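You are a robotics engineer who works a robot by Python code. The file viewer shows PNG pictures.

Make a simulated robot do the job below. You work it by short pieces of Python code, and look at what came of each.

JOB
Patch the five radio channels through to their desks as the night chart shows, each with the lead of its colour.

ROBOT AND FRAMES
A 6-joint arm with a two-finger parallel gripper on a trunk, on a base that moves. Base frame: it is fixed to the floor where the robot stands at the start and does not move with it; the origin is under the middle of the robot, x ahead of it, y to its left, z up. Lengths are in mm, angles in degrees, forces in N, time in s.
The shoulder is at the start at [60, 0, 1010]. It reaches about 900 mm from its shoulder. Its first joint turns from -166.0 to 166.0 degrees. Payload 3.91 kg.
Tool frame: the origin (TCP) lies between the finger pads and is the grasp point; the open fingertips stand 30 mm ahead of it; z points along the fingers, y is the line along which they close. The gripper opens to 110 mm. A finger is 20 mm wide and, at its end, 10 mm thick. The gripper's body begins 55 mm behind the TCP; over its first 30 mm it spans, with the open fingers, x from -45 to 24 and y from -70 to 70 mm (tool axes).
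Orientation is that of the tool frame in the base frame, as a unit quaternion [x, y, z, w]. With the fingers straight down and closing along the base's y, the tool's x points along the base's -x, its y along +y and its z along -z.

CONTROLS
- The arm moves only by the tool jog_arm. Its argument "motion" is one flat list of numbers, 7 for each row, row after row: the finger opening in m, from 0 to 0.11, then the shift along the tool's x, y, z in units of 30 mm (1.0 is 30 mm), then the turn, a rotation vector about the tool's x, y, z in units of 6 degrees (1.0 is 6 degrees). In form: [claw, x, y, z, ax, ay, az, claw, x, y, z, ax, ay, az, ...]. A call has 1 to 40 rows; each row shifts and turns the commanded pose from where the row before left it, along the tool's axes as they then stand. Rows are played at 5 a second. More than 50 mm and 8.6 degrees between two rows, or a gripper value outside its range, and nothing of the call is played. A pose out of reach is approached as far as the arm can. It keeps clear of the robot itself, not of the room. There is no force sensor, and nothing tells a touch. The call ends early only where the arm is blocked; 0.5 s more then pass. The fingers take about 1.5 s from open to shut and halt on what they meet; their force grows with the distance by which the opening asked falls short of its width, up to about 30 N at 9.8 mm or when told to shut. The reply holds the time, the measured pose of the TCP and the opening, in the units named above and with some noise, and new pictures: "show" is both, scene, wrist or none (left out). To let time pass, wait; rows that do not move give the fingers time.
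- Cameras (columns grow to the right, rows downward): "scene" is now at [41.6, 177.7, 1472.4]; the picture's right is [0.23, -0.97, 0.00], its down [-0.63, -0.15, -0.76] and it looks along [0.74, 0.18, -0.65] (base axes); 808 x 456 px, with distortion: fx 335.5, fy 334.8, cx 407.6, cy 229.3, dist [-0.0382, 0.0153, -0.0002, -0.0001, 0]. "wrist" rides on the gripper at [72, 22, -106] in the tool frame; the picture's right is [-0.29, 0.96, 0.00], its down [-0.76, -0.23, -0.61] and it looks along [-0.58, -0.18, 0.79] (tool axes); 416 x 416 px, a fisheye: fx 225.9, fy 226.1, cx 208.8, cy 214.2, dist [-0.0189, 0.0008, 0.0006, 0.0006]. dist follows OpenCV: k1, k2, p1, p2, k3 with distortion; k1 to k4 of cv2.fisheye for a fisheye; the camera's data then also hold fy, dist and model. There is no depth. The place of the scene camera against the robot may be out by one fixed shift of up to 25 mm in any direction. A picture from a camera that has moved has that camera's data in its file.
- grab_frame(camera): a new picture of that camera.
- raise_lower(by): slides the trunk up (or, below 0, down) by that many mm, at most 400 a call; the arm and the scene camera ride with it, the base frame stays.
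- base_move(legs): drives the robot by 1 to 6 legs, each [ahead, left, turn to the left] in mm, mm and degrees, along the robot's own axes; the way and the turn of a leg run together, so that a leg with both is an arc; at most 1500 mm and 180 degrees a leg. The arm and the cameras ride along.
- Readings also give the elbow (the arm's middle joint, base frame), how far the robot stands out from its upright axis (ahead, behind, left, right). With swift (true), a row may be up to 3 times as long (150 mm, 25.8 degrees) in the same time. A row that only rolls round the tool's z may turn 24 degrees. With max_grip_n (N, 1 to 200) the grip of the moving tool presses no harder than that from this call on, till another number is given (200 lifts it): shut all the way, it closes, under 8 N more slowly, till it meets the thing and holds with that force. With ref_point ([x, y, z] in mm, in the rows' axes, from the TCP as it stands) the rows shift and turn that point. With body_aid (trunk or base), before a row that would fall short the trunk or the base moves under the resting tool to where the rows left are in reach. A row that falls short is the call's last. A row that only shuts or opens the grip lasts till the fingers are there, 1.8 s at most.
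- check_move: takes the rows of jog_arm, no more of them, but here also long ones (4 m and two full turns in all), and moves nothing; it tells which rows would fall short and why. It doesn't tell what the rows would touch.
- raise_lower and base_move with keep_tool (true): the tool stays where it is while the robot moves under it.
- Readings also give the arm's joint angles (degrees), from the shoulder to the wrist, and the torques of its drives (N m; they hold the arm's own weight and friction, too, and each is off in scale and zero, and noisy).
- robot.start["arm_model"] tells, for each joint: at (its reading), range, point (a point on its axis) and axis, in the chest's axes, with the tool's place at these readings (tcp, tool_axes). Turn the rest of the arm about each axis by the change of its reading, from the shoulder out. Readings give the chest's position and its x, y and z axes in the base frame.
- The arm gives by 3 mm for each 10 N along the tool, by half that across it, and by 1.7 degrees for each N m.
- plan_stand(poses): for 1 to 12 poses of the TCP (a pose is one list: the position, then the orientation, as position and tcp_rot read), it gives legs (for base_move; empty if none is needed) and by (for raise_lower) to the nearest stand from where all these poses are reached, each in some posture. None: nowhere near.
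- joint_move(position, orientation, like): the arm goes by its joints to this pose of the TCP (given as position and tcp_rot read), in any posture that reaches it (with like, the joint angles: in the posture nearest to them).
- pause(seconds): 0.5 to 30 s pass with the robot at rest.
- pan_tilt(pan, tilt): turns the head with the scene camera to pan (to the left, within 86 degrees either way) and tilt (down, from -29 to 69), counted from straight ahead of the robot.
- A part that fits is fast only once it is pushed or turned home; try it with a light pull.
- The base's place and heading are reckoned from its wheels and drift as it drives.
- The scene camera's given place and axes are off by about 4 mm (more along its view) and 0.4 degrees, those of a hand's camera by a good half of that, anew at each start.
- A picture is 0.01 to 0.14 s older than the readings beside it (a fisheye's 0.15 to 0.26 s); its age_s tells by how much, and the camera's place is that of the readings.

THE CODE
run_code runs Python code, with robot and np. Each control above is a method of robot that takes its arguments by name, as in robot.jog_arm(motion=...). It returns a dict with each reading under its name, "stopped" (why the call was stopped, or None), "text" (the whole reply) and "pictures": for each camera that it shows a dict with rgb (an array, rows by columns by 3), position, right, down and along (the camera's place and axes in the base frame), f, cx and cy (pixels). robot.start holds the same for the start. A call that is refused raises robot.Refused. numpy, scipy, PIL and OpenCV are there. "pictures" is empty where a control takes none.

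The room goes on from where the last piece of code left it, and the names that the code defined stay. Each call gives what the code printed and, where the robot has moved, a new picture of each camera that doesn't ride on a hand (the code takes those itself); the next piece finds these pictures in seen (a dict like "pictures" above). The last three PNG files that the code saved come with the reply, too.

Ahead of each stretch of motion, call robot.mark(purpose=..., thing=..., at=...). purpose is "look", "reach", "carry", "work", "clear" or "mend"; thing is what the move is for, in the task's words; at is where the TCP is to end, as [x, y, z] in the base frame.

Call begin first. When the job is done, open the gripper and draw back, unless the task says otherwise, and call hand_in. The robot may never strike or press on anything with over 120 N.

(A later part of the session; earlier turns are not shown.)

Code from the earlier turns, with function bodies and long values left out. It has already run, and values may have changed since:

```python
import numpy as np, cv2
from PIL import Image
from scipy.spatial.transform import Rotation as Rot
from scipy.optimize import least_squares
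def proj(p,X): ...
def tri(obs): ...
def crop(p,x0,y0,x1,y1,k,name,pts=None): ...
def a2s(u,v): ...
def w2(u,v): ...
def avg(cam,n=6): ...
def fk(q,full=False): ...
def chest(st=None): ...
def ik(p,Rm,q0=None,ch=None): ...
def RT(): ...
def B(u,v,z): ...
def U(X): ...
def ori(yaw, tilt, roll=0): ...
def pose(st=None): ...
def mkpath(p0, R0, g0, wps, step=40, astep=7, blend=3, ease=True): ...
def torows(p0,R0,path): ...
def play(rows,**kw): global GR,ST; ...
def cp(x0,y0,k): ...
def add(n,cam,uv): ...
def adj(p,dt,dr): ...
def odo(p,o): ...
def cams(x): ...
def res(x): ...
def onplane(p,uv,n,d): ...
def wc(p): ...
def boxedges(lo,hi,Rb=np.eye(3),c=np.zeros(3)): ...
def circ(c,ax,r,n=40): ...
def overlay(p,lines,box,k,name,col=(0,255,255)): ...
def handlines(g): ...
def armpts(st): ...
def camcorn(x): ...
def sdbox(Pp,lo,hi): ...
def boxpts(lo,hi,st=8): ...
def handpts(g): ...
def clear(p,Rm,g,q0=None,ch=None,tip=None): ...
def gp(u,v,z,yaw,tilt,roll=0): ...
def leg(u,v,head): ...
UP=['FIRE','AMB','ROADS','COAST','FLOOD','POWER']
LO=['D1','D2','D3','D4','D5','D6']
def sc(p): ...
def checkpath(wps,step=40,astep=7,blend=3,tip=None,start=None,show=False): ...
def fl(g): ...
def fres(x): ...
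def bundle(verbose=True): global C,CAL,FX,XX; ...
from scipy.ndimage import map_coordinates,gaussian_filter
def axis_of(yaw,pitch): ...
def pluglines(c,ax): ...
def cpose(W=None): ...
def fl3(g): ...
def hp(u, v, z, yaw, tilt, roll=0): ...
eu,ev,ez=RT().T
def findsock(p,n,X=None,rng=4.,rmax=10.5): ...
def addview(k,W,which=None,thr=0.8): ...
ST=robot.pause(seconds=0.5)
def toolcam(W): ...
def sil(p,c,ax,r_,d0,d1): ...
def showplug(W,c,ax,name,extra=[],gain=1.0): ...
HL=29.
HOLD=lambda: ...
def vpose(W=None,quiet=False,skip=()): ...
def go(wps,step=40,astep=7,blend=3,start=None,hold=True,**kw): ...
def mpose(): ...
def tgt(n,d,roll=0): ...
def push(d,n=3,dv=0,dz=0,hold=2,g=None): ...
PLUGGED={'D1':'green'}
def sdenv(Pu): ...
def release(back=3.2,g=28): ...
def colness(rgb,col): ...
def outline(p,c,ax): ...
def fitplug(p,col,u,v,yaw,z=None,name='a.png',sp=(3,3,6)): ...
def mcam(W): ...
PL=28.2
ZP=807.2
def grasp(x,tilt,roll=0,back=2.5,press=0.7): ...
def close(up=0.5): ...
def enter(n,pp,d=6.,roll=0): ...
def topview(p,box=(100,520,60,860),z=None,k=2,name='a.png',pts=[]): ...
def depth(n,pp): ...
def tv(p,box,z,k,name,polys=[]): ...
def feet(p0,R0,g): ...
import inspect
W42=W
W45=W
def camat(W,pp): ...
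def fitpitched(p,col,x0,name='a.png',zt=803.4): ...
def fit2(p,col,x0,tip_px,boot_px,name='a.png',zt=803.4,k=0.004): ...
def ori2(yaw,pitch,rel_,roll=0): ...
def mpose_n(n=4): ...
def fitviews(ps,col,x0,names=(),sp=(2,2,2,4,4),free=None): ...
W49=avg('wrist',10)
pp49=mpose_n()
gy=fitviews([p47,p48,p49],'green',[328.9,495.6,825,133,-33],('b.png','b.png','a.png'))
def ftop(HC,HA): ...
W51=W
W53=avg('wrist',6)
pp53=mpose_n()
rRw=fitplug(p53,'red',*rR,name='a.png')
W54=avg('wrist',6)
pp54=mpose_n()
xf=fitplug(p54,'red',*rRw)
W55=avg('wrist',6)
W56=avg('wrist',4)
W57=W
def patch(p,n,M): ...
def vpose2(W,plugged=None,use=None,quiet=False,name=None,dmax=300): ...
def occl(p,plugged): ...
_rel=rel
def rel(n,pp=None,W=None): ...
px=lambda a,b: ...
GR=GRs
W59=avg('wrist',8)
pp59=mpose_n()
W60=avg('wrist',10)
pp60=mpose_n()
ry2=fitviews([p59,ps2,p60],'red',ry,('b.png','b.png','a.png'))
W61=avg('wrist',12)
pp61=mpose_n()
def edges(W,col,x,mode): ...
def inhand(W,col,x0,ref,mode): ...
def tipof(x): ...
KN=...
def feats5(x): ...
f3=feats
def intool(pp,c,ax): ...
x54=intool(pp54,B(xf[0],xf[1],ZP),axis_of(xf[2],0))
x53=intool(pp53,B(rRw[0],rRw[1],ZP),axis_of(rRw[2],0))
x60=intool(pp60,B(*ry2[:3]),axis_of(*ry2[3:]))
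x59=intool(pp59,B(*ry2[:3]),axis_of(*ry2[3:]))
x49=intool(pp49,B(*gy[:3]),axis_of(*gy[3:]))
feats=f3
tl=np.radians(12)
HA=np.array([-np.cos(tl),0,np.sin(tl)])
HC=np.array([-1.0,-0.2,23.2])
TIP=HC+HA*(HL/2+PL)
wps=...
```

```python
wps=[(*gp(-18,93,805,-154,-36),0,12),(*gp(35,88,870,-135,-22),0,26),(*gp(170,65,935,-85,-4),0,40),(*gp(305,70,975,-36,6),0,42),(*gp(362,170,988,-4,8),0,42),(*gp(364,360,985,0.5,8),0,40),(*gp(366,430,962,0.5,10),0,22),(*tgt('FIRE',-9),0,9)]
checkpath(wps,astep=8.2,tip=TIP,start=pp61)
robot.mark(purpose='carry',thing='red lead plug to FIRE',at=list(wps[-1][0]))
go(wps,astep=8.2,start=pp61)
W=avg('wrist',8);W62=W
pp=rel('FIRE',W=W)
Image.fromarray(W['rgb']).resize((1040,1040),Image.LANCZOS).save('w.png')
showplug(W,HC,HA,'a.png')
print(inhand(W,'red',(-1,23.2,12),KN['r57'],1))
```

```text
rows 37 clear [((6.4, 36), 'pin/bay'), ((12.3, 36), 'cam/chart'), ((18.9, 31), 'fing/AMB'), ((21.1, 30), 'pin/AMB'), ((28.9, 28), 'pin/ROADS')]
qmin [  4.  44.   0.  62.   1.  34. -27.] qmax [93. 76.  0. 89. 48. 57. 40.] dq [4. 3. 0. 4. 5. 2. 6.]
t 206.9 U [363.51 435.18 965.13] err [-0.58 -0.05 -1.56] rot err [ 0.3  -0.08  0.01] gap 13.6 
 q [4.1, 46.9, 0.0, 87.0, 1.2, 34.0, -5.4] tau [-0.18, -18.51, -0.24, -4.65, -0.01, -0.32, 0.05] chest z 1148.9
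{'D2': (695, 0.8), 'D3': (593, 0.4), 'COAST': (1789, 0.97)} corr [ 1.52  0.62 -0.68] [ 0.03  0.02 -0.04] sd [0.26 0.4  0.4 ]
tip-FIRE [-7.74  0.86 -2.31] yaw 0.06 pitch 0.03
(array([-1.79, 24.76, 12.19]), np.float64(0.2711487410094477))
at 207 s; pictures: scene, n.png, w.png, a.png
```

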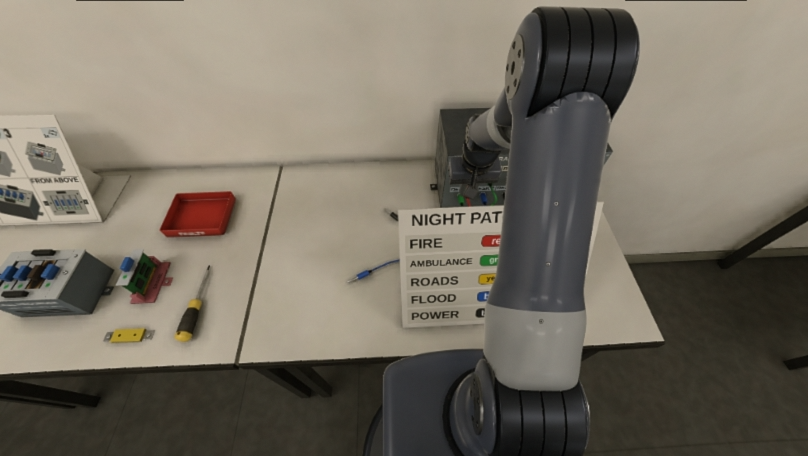

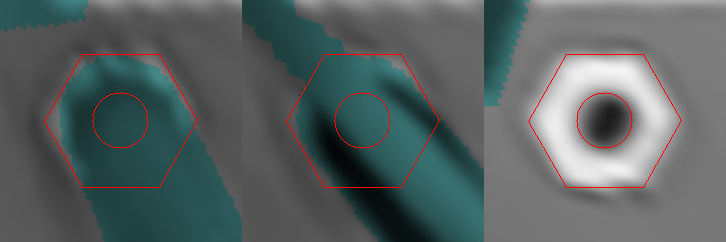

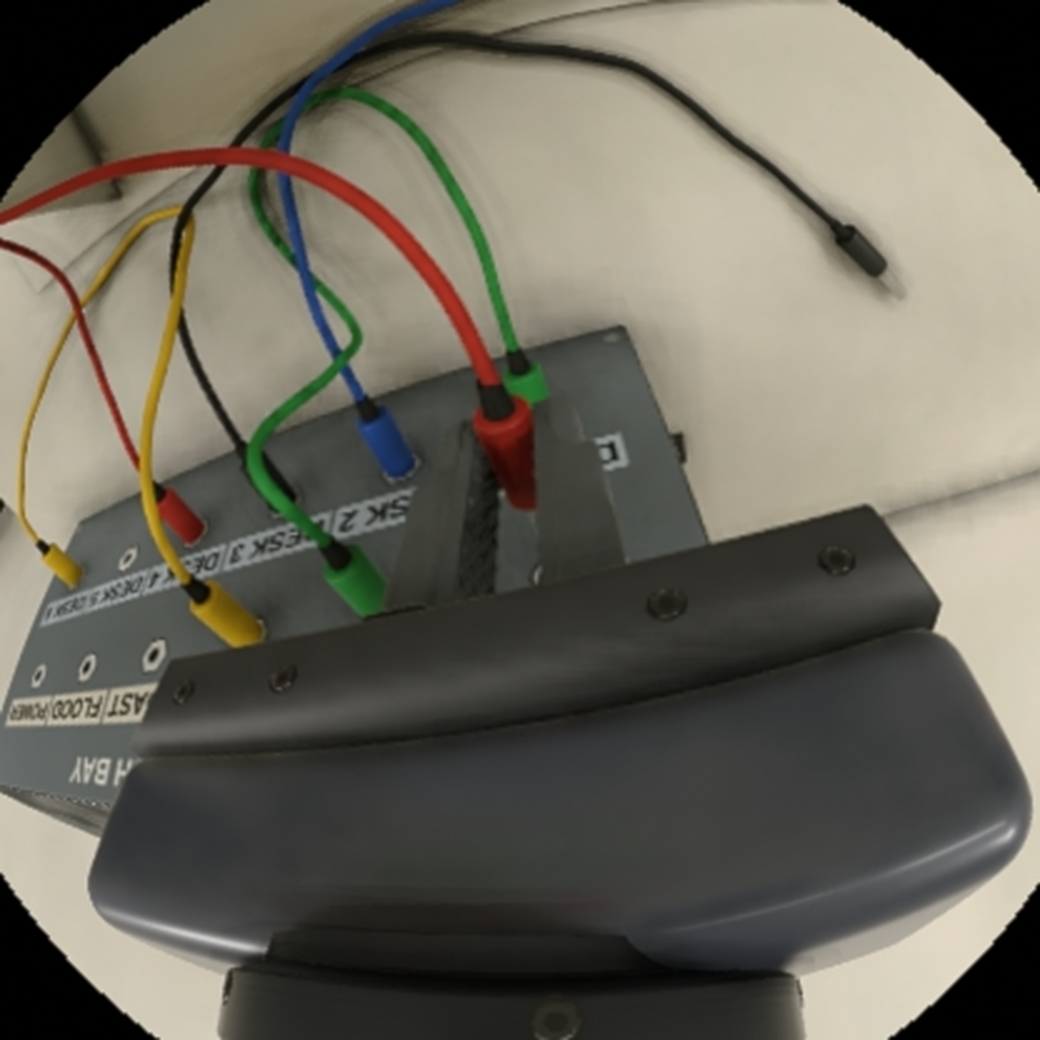

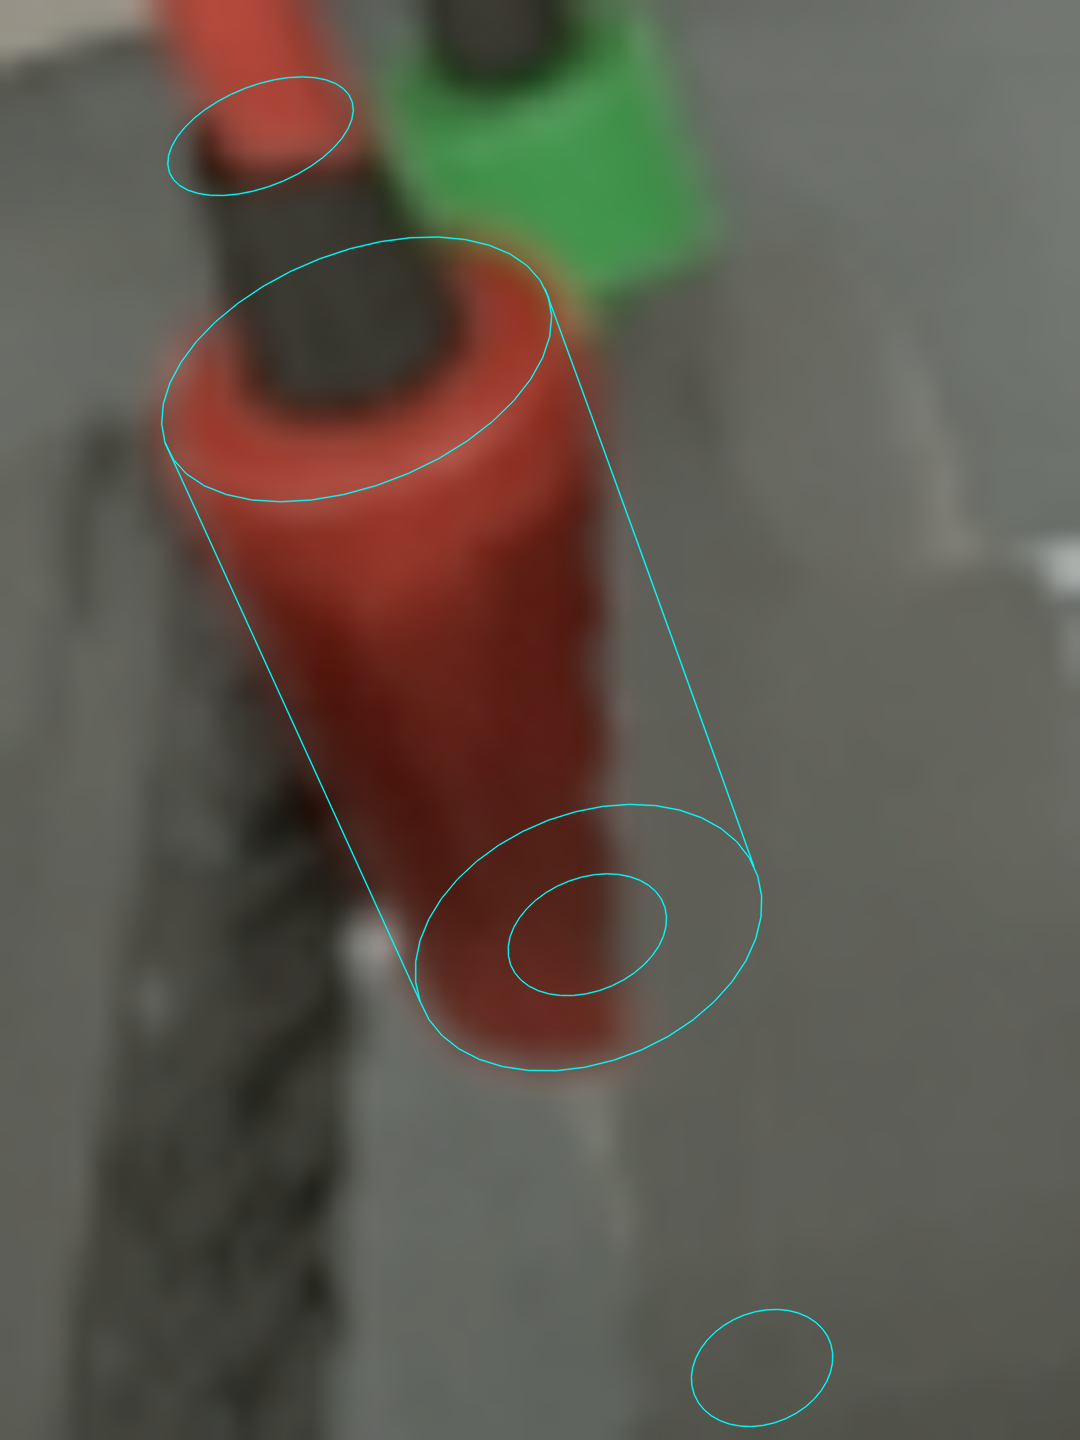

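```python
a=_rel('FIRE',pp=vpose(W))
b=_rel('FIRE',pp=vpose2(W,use=['D1','D2','D4','D5','D6','FIRE','AMB','ROADS','COAST','FLOOD','POWER'],dmax=420,name='n.png'))
c_=_rel('FIRE',pp=mpose_n())
p=camat(W,b);M=occl(p,list(PLUGGED));ims=[]
for n in ('FIRE','ROADS','D2','D4'):
    I,m=patch(p,n,M);c3=np.dstack([np.clip(I*1.4,0,255)]*3);c3[~m,0]*=0.8
    c3=cv2.resize(c3[::-1,::-1].astype(np.uint8),None,fx=2,fy=2);hx=np.array([[np.cos(a),np.sin(a)] for a in np.arange(6)*np.pi/3])*9.6*8+120.5
    cv2.polylines(c3,[hx.round().astype(np.int32)],True,(255,0,0),1);cv2.circle(c3,(120,120),28,(255,0,0),1);ims.append(c3)
Image.fromarray(np.hstack(ims)).save('b.png')
```

```text
['D5', 'COAST', 'FLOOD'] corr [ 1.29  0.88 -0.51] [ 0.01  0.04 -0.01] rms px 0.03 sd [0.96 0.64 0.57]
tip-FIRE [-7.91  1.15 -2.07] yaw 0.05 pitch 0.06
{'D2': (686, 0.81), 'D4': (633, 0.69), 'D5': (1789, 0.91), 'COAST': (1789, 0.97), 'FLOOD': (1789, 0.96), 'POWER': (1789, 0.91)} corr [ 1.52  0.47 -0.57] [ 0.04  0.05 -0.01] sd [0.18 0.17 0.25]
tip-FIRE [-7.72  0.79 -2.2 ] yaw 0.06 pitch 0.03
tip-FIRE [-9.55 -0.31 -1.49] yaw -0.08 pitch 0.08
at 207 s; pictures: n.png, b.png
```

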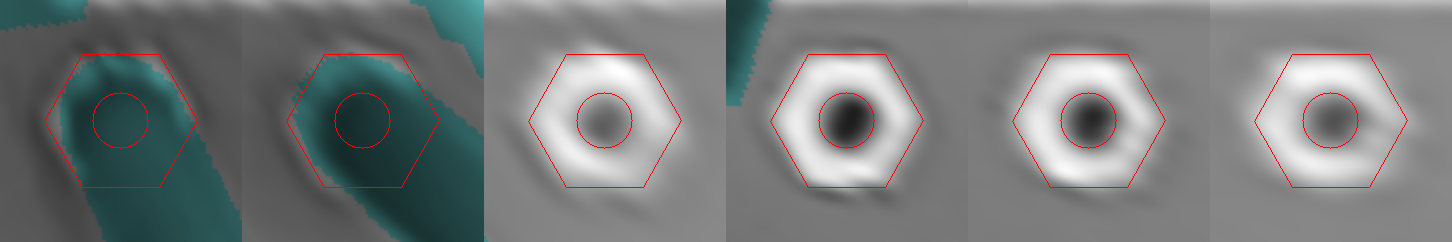

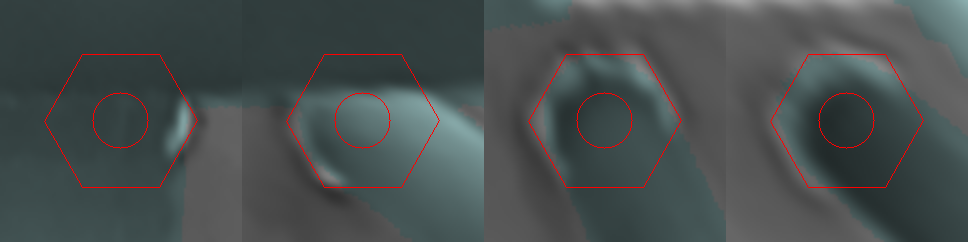

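```python
HC=np.array([-1.2,-0.2,23.6]);TIP=HC+HA*(HL/2+PL)
def rel(n,pp=None,W=None,skip=()):
    if pp is None:
        try: pp=vpose2(W,use=[k for k in LO+UP if k not in skip],dmax=420,name='n.png')
        except Exception as e: print('vpose2 failed',e);pp=vpose(W)
    return _rel(n,pp=pp)
robot.mark(purpose='work',thing='red plug into FIRE',at=list(tgt('FIRE',28)[0]))
W,pp=enter('FIRE',b)
showplug(W,HC,HA,'a.png')
```

```text
t 208.5 U [377.84 434.9  969.28] err [-0.97 -0.8   2.24] rot err [ 0.26 -0.18  0.08] gap 13.6 
 q [4.0, 48.0, 0.0, 84.0, 1.1, 35.9, -5.1] tau [-0.49, -17.82, -0.41, -4.79, 0.12, -0.37, -0.04] chest z 1148.9
{'D2': (689, 0.81), 'D3': (573, 0.66), 'D5': (1789, 0.89), 'FIRE': (449, 0.95), 'AMB': (568, 0.68), 'ROADS': (687, 0.81), 'COAST': (1789, 0.97), 'FLOOD': (1789, 0.94), 'POWER': (1789, 0.89)} corr [ 0.79  0.62 -0.66] [ 0.14  0.12 -0.04] sd [0.12 0.11 0.13]
tip-FIRE [5.46 0.75 1.38] yaw 0.01 pitch 0.13
at 209 s; pictures: scene, a.png
```

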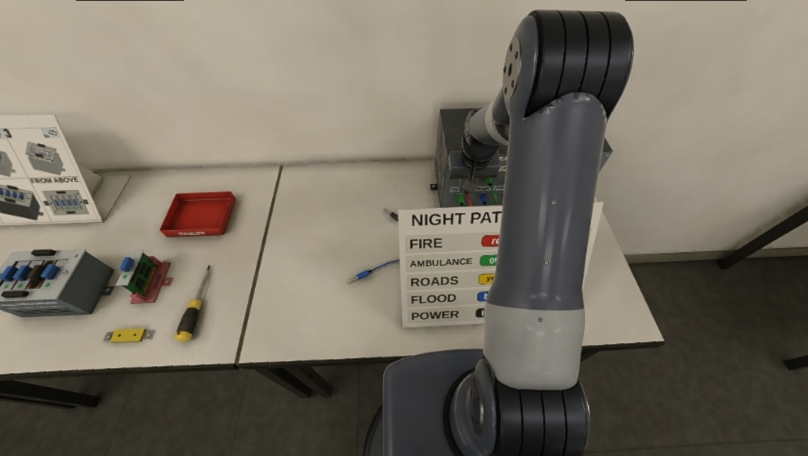

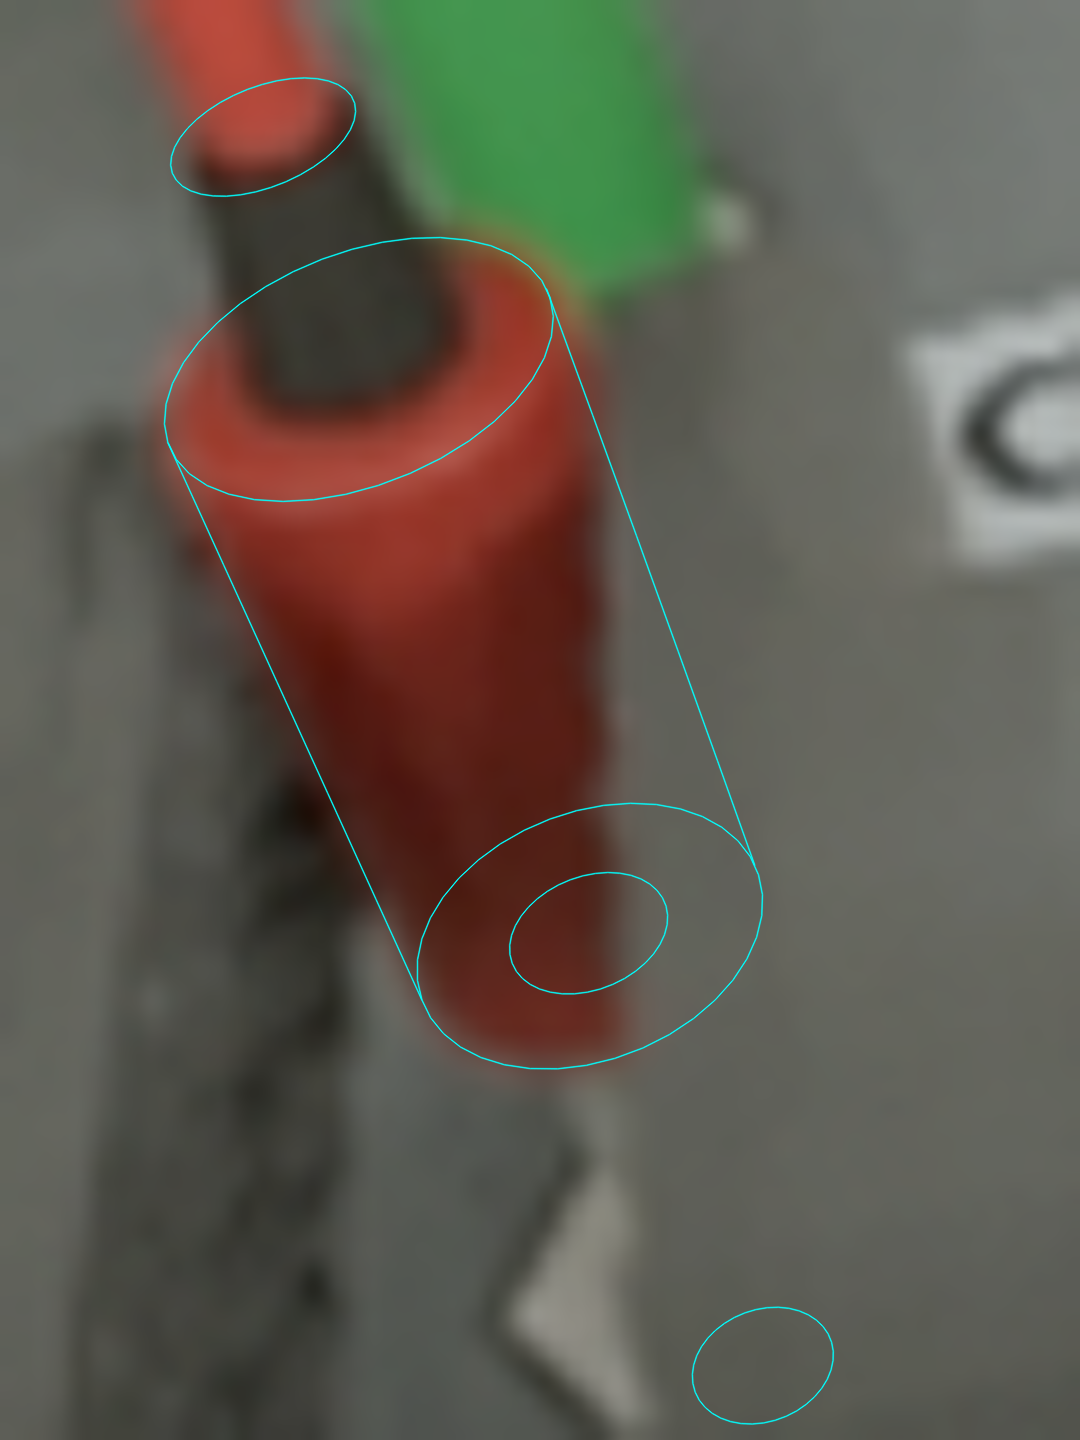

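```python
d=depth('FIRE',pp)
push(31.8,n=7,dz=0,dv=0.5*(0.4-d[1]))
PLUGGED['FIRE']='red'
W=avg('wrist',4);pp=rel('FIRE',W=W);d1=depth('FIRE',pp)
showplug(W,HC,HA,'a.png')
if d1[0]>26.5:
    push(-12.8,n=3)
    W=avg('wrist',6);pp=rel('FIRE',W=W)
W63=W;pp63=pp
Image.fromarray(W['rgb']).resize((1040,1040),Image.LANCZOS).save('w.png')
S63=avg('scene',8);topview(sc(S63),(0,560,450,900),ZP,2,'b.png')
```

```text
t 210.4 gap 13.6 tau [-1.95, -21.31, -0.12, -12.74, 0.61, -4.59, -0.05]
{'D1': (602, 0.86), 'D2': (677, 0.81), 'D5': (1789, 0.83), 'FIRE': (219, 0.91), 'AMB': (730, 0.71), 'ROADS': (672, 0.76), 'COAST': (1789, 0.96), 'FLOOD': (1789, 0.92), 'POWER': (950, 0.82)} corr [-0.32 -0.32  0.83] [-0.01 -0.04 -0.09] sd [0.09 0.08 0.09]
tip-FIRE [27.49  0.44  0.23] yaw -0.09 pitch -1.09
t 211.5 gap 13.6 tau [-0.44, -18.29, -0.05, -1.81, 0.2, 1.11, -0.04]
{'D1': (642, 0.8), 'D2': (707, 0.81), 'D3': (591, 0.51), 'D5': (1789, 0.76), 'FIRE': (229, -0.35), 'AMB': (751, 0.05), 'ROADS': (698, -0.05), 'COAST': (1789, -0.17), 'FLOOD': (1789, -0.16), 'POWER': (1155, -0.19)} corr [-3.35  1.67 -4.48] [-1.53  0.18  0.33] sd [0.1  0.09 0.1 ]
tip-FIRE [25.93  0.23 -0.08] yaw -0.26 pitch 1.92
at 212 s; pictures: scene, a.png, w.png, b.png
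```

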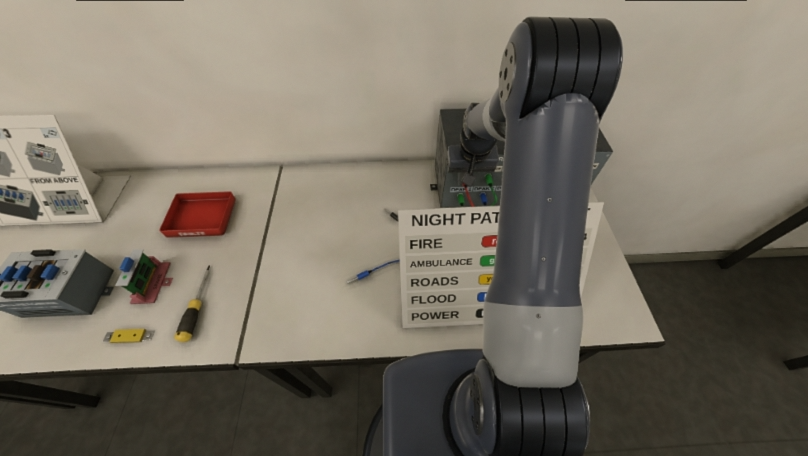

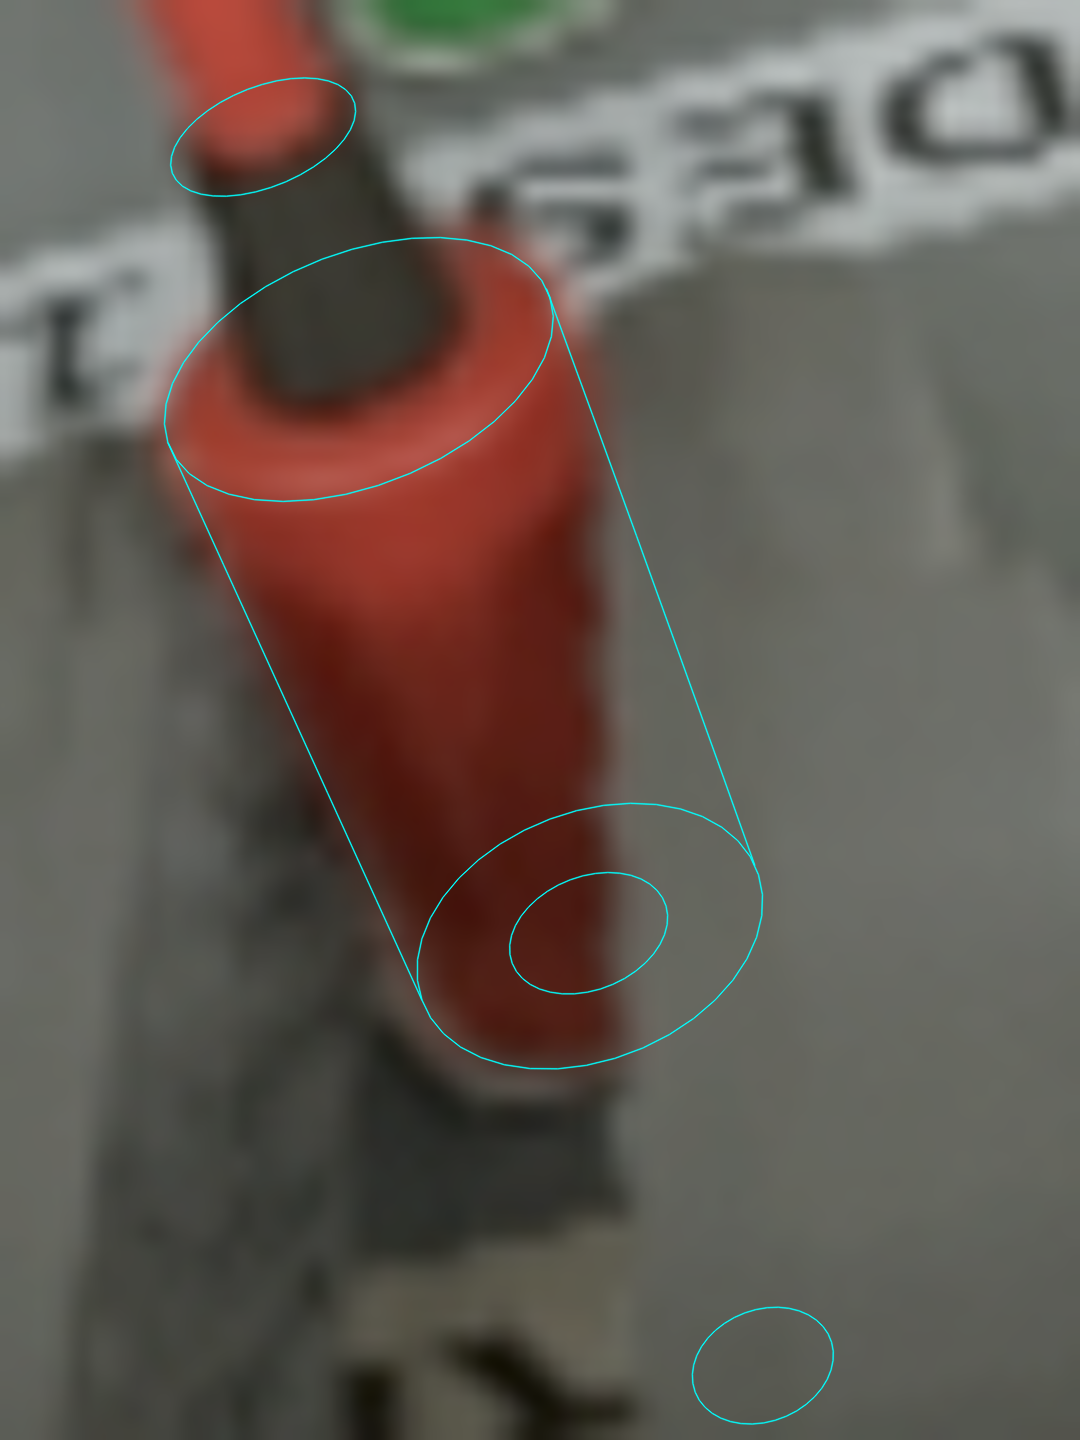

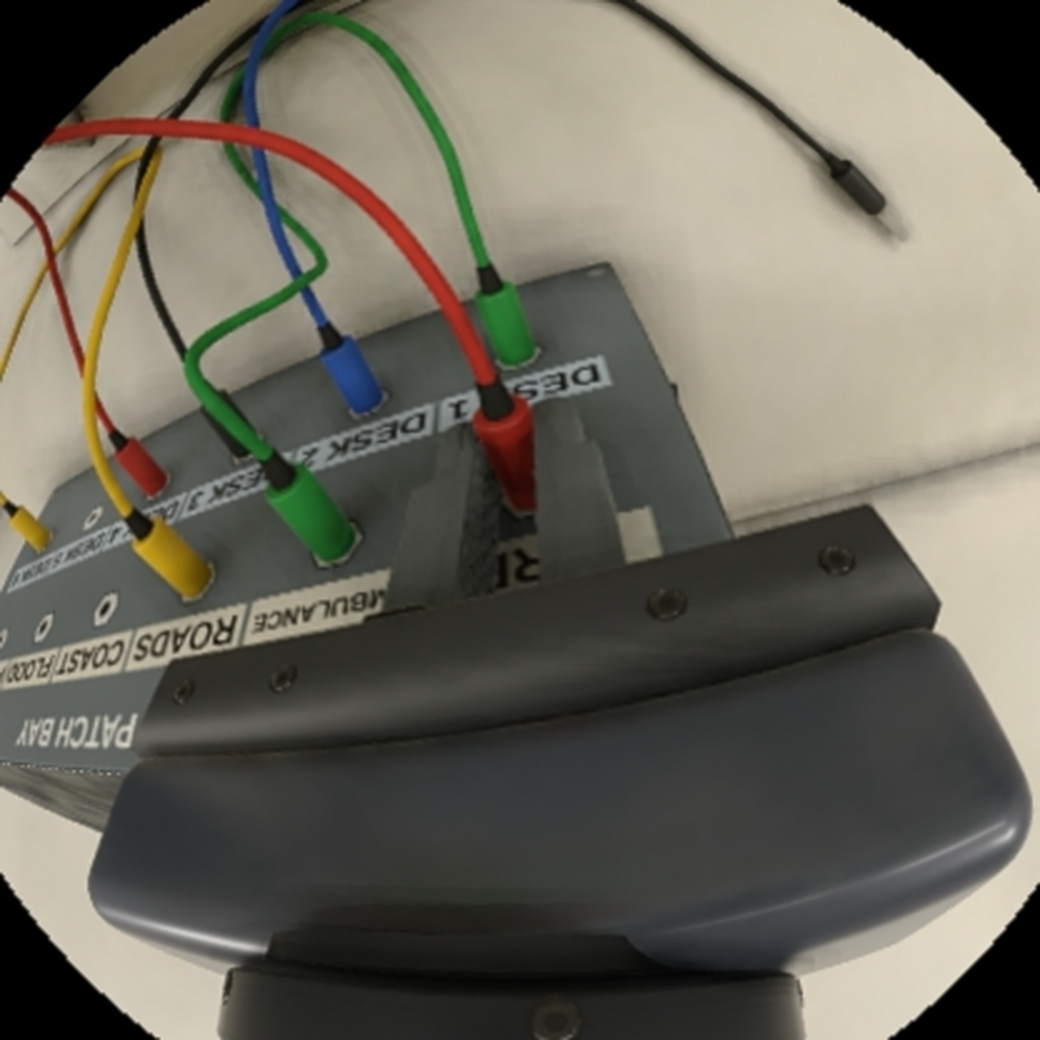

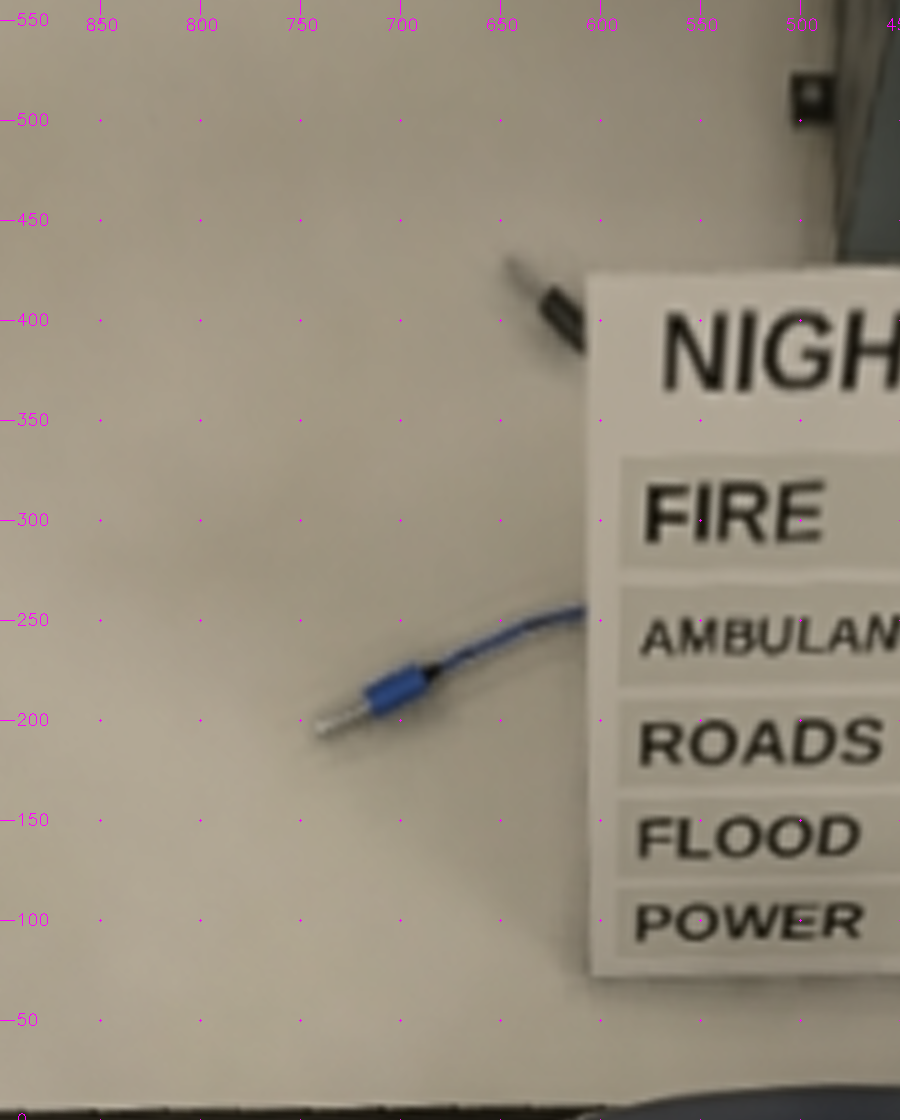

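```python
src=inspect.getsource(vpose2).replace("name=None,dmax=300):","name=None,dmax=300,pp0=None):").replace("e=np.zeros(6)\n","e=np.zeros(6)\n    if pp0 is not None:\n        q0=camat(W,pp0);e=np.r_[q0['position']-p['position'],Rot.from_matrix(camR(p).T@camR(q0)).as_rotvec(degrees=True)]\n").replace("for it,sm in enumerate((1.2,0.4,0.)):","for it,sm in enumerate((1.2,0.4,0.) if pp0 is None else (0.4,0.)):")
exec(src)
a=_rel('FIRE',pp=vpose(W63));_rel('FIRE',pp=mpose_n())
pp63=_rel('FIRE',pp=vpose2(W63,use=[k for k in LO+UP if k!='D3'],dmax=420,pp0=a,name='n.png'))
showplug(W63,HC,HA,'a.png')
def rel(n,pp=None,W=None,skip=()):
    if pp is None:
        a=vpose(W,quiet=True)
        try: pp=vpose2(W,use=[k for k in LO+UP if k not in skip],dmax=420,name='n.png',pp0=a)
        except Exception as e: print('vpose2 failed',e);pp=a
    return _rel(n,pp=pp)
```

```text
['COAST', 'FLOOD'] corr [ 1.19  1.07 -0.22] [-0.    0.03 -0.  ] rms px 0.01 sd [1.05 0.79 0.69]
tip-FIRE [27.55  0.24  0.35] yaw -0.07 pitch 0.36
tip-FIRE [26.5  -1.28  0.64] yaw -0.18 pitch 0.35
{'D1': (629, 0.84), 'D2': (706, 0.77), 'D5': (1789, 0.86), 'FIRE': (205, 0.91), 'AMB': (743, 0.71), 'ROADS': (701, 0.77), 'COAST': (1789, 0.96), 'FLOOD': (1789, 0.93), 'POWER': (846, 0.87)} corr [1.38 1.13 0.4 ] [ 0.18  0.03 -0.  ] sd [0.09 0.08 0.09]
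tip-FIRE [27.41  0.42  0.53] yaw -0.06 pitch 0.19
at 212 s; pictures: a.png
```

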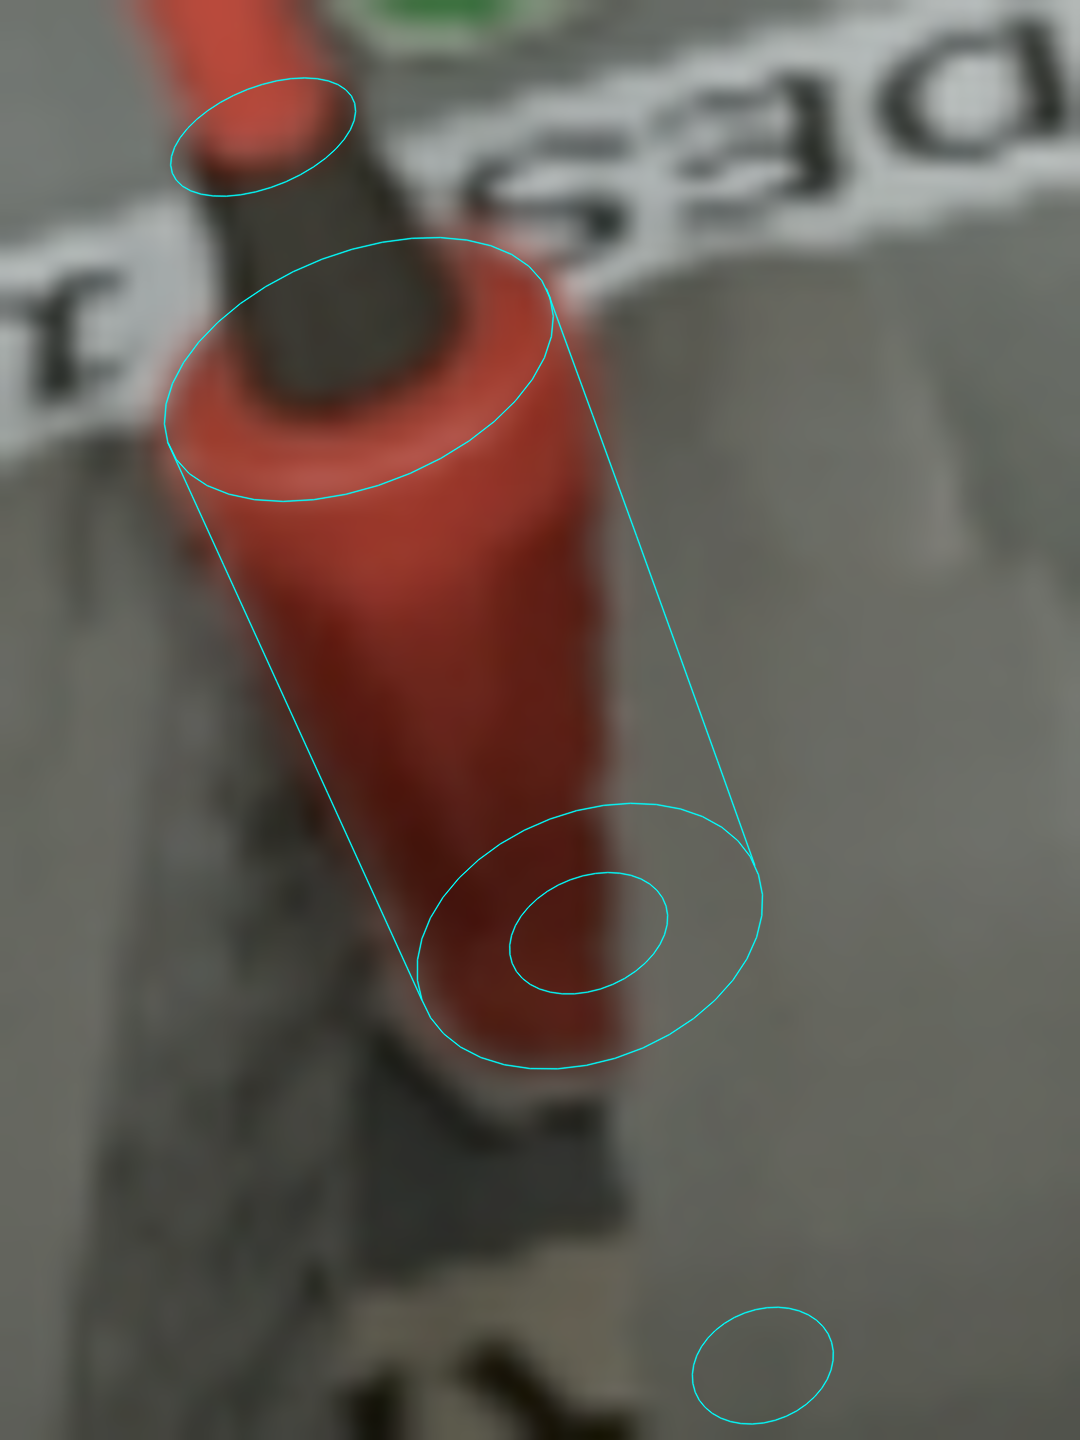

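```python
b1=fitplug(sc(S63),'blue',215,702,117,name='a.png')
for tl_ in(3,5,7,9):
    p_,R_,gz=grasp(b1,tl_,0,back=1);q,e,o=clear(p_,R_,24,[-28,61,0,94,22,23,-93]);print(tl_,q.round(0),round(e,2),round(gz,1),o[:3])
sv=(HA,HC,TIP)
for tl_ in(4,6,9):
    tl=np.radians(tl_);HA=np.array([-np.cos(tl),0,np.sin(tl)]);HC=np.array([-1,-0.2,24]);TIP=HC+HA*(HL/2+PL)
    for d in(-7,28.2):
        q,e,o=clear(*tgt('FLOOD',d,0),14,ST['joint angles']);print(tl_,d,q.round(0),o[:3])
HA,HC,TIP=sv
```

```text
blue fit [215.07 701.4  116.7 ]
3 [-31.  62.   0.  92.   7.  26. -91.] 0.0 23.5 [(36.2, 'fore/chart'), (43.5, 'cam/chart'), (44.0, 'neck/chart')]
5 [-30.  62.   0.  92.  11.  26. -96.] 0.0 23.8 [(28.9, 'fore/chart'), (37.8, 'neck/chart'), (42.5, 'body/chart')]
7 [ -29.   62.    0.   93.   16.   26. -102.] 0.0 24.2 [(21.5, 'fore/chart'), (31.9, 'neck/chart'), (41.0, 'body/chart')]
9 [ -28.   62.    0.   93.   20.   27. -107.] 0.0 24.5 [(14.2, 'fore/chart'), (26.3, 'neck/chart'), (39.9, 'body/chart')]
4 -7 [ 30.  59.   0.  60.   2.  57. -32.] [(15.6, 'body/bay'), (37.7, 'cam/chart'), (39.5, 'fing/bay')]
4 28.2 [ 28.  64.   0.  51.   2.  62. -30.] [(4.3, 'fing/bay'), (10.0, 'body/bay'), (28.0, 'neck/bay')]
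6 -7 [ 30.  58.   0.  62.   4.  55. -33.] [(18.6, 'body/bay'), (31.9, 'cam/chart'), (39.3, 'fing/bay')]
6 28.2 [ 29.  63.   0.  53.   3.  59. -31.] [(4.1, 'fing/bay'), (10.5, 'body/bay'), (29.5, 'neck/bay')]
9 -7 [ 31.  57.   0.  65.   6.  51. -35.] [(23.1, 'body/bay'), (23.6, 'cam/chart'), (39.1, 'fing/bay')]
9 28.2 [ 29.  61.   0.  56.   5.  55. -32.] [(3.9, 'fing/bay'), (12.2, 'body/bay'), (31.9, 'neck/bay')]
at 212 s; pictures: a.png
```

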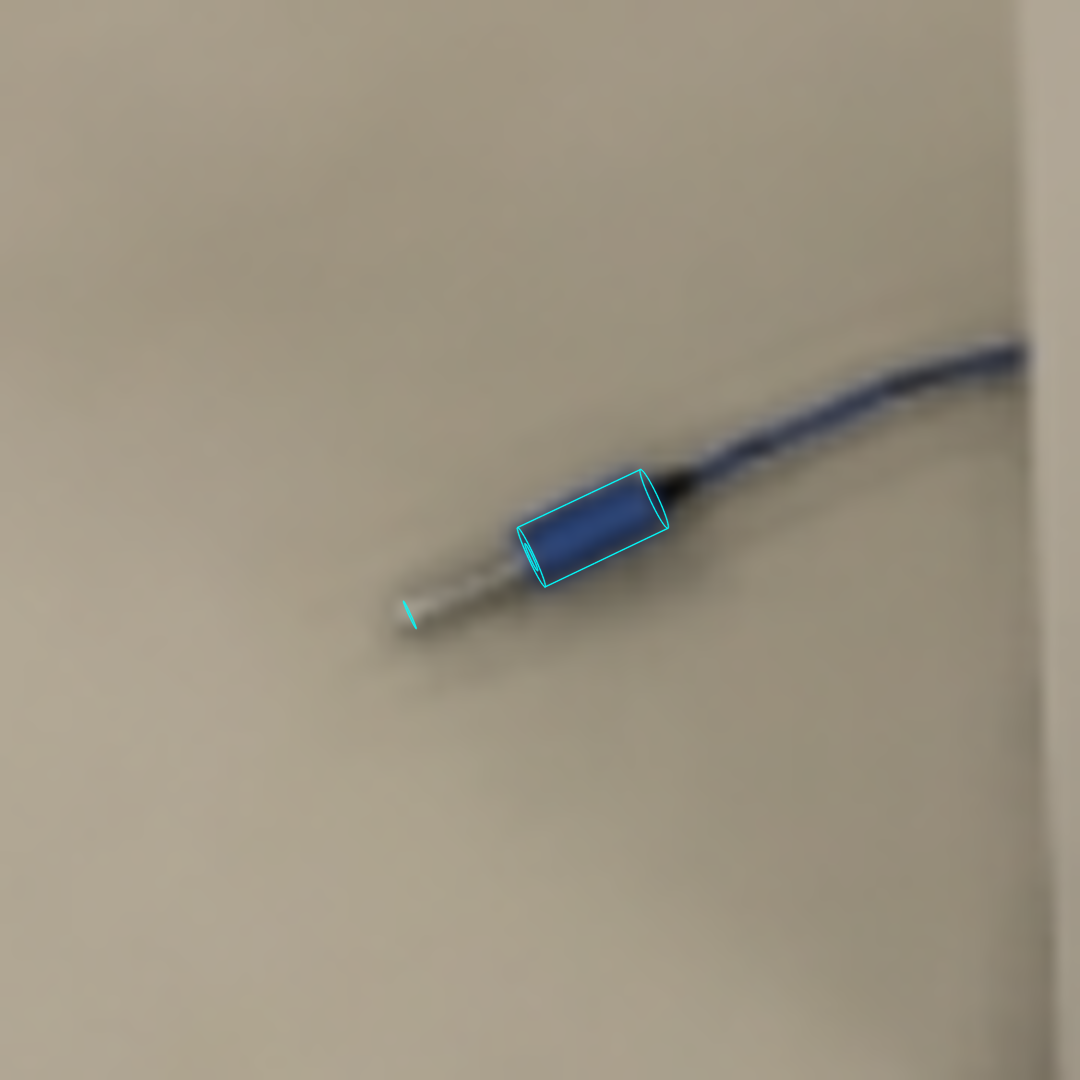

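```python
p0,R0=pp63;GZ=24
pg,Rg,gz=grasp(b1,6,0,back=1,press=0.6);ab=axis_of(b1[2],0)
wps=[(p0-R0[:,2]*28-eu*4,R0,28,14),(*gp(384,480,985,10,9),28,30),(*gp(352,610,965,48,6),28,35),(*gp(272,700,905,92,5),28,30),(pg+ez*38,Rg,28,18)]
GRs=GR;GR=28;checkpath(wps,astep=8,show=True,start=pp63);GR=GRs
```

```text
0 [399.27 435.87 969.81] [ 4. 50.  0. 80.  1. 38. -5.] [(6.7, 'fing/FIRE'), (7.4, 'fing/bay')]
1 [397.01 435.89 976.06] [ 4. 49.  0. 80.  1. 39. -5.] [(6.8, 'fing/FIRE'), (9.7, 'fing/bay')]
2 [393.09 439.81 985.65] [ 3. 48.  0. 81.  1. 40. -5.] [(7.1, 'fing/FIRE'), (13.4, 'fing/bay')]
3 [387.76 452.06 996.3 ] [ 2. 46.  0. 81.  1. 42. -7.] [(13.9, 'fing/FIRE'), (18.0, 'fing/bay')]
4 [ 381.95  472.26 1002.63] [  0.  45.   0.  81.   2.  44. -10.] [(22.4, 'fing/bay'), (22.9, 'fing/FIRE')]
5 [ 375.8   498.62 1004.1 ] [ -3.  45.   0.  81.   3.  45. -15.] [(26.7, 'fing/bay'), (41.3, 'fing/FIRE')]
6 [ 369.65  525.09 1001.66] [ -5.  45.   0.  82.   3.  46. -20.] [(36.0, 'fing/bay'), (47.2, 'body/bay')]
7 [363.52 551.45 997.6 ] [ -8.  45.   0.  82.   4.  46. -25.] [(44.3, 'cam/chart'), (51.3, 'body/bay')]
8 [357.09 577.43 993.29] [-11.  46.   0.  81.   4.  47. -30.] [(42.2, 'cam/chart'), (65.7, 'body/chart')]
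9 [348.61 600.63 987.24] [-14.  47.   0.  81.   4.  47. -36.] [(36.0, 'cam/chart'), (54.9, 'body/chart')]
10 [337.79 620.66 979.21] [-16.  47.   0.  82.   5.  46. -42.] [(28.0, 'cam/chart'), (45.4, 'body/chart')]
11 [324.66 637.58 969.2 ] [-18.  48.   0.  83.   5.  45. -48.] [(17.9, 'cam/chart'), (37.4, 'body/chart')]
12 [310.79 653.49 958.58] [-21.  48.   0.  85.   6.  43. -54.] [(9.3, 'cam/chart'), (35.9, 'body/chart')]
13 [296.92 669.41 947.95] [-23.  49.   0.  86.   6.  42. -60.] [(2.8, 'cam/chart'), (40.9, 'body/chart')]
14 [283.27 683.56 937.06] [-25.  50.   0.  87.   7.  41. -66.] [(6.5, 'cam/chart'), (44.1, 'neck/chart')]
15 [270.22 692.97 925.48] [-27.  51.   0.  88.   7.  39. -71.] [(11.0, 'cam/chart'), (44.4, 'neck/chart')]
16 [257.79 697.54 913.2 ] [-28.  52.   0.  89.   8.  37. -77.] [(15.7, 'cam/chart'), (42.6, 'neck/chart')]
17 [245.86 698.08 900.33] [-28.  53.   0.  91.   9.  35. -83.] [(19.5, 'cam/chart'), (38.5, 'neck/chart')]
18 [234.06 698.15 887.46] [-29.  54.   0.  92.  10.  33. -89.] [(23.4, 'cam/chart'), (35.2, 'neck/chart')]
19 [224.65 698.22 877.2 ] [-29.  55.   0.  93.  11.  31. -93.] [(26.5, 'cam/chart'), (33.6, 'neck/chart')]
20 [218.86 698.25 870.9 ] [-30.  56.   0.  94.  12.  30. -96.] [(28.4, 'cam/chart'), (32.3, 'fore/chart')]
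21 [216.65 698.27 868.48] [-30.  56.   0.  94.  12.  30. -97.] [(29.1, 'cam/chart'), (31.7, 'fore/chart')]
rows 22 clear [((2.8, 13), 'cam/chart'), ((6.7, 0), 'fing/FIRE'), ((7.4, 0), 'fing/bay'), ((16.7, 0), 'body/bay'), ((31.7, 0), 'fing/AMB')]
qmin [-30.  45.   0.  80.   1.  30. -97.] qmax [ 4. 56.  0. 94. 12. 47. -5.] dq [3. 2. 0. 2. 1. 2. 6.]
at 212 s; pictures: none, as the robot has not moved
```

```python
wps=[(p0-R0[:,2]*28-eu*4,R0,28,14),(*gp(384,485,985,14,9),28,30),(*gp(362,615,955,62,6),28,35),(*gp(290,700,895,104,5),28,30),(pg+ez*38,Rg,28,20)]
GRs=GR;GR=28;checkpath(wps,astep=8,start=pp63);GR=GRs
def minclear(wps,g0,start,tip=None,step=40,astep=8,blend=3,skip=3):
    q=ST['joint angles'];m=1e9
    for i,(p,Rm,g) in enumerate(mkpath(*start,g0,wps,step,astep,blend)):
        q,e,o=clear(p,Rm,max(g,15),q,tip=tip)
        if i>=skip: m=min([m]+[d for d,n in o if not n.startswith('pin/bay')])
    return m
mc=minclear(wps,28,pp63);print(mc)
if mc>10:
    robot.mark(purpose='clear',thing='red plug in FIRE',at=list(wps[0][0]))
    release(back=2.8)
    robot.mark(purpose='reach',thing='free plug of the blue lead',at=list(pg))
    go(wps,astep=8)
    W64=avg('wrist',6);pp64=mpose_n();p64=camat(W64,pp64)
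    b1w=fitplug(p64,'blue',*b1,name='a.png')
    Image.fromarray(W64['rgb']).resize((1040,1040),Image.LANCZOS).save('w.png')
```

```text
rows 23 clear [((6.7, 0), 'fing/FIRE'), ((7.5, 0), 'fing/bay'), ((16.7, 0), 'body/bay'), ((29.1, 22), 'cam/chart'), ((31.7, 0), 'fing/AMB')]
qmin [-30.  45.   0.  78.   1.  30. -97.] qmax [ 4. 56.  0. 94. 12. 48. -5.] dq [2. 1. 0. 3. 1. 3. 6.]
13.8
t 217.5 U [217.97 699.66 868.98] err [1.32 1.39 0.5 ] rot err [ 0.61 -0.06  0.16] gap 28.8 
 q [-29.5, 55.7, 0.0, 94.5, 12.2, 29.4, -97.6] tau [0.14, -18.32, -0.06, -3.0, 0.09, 0.1, -0.01] chest z 1149.1
blue fit [213.32 708.27 116.84]
at 217 s; pictures: scene, a.png, w.png
```

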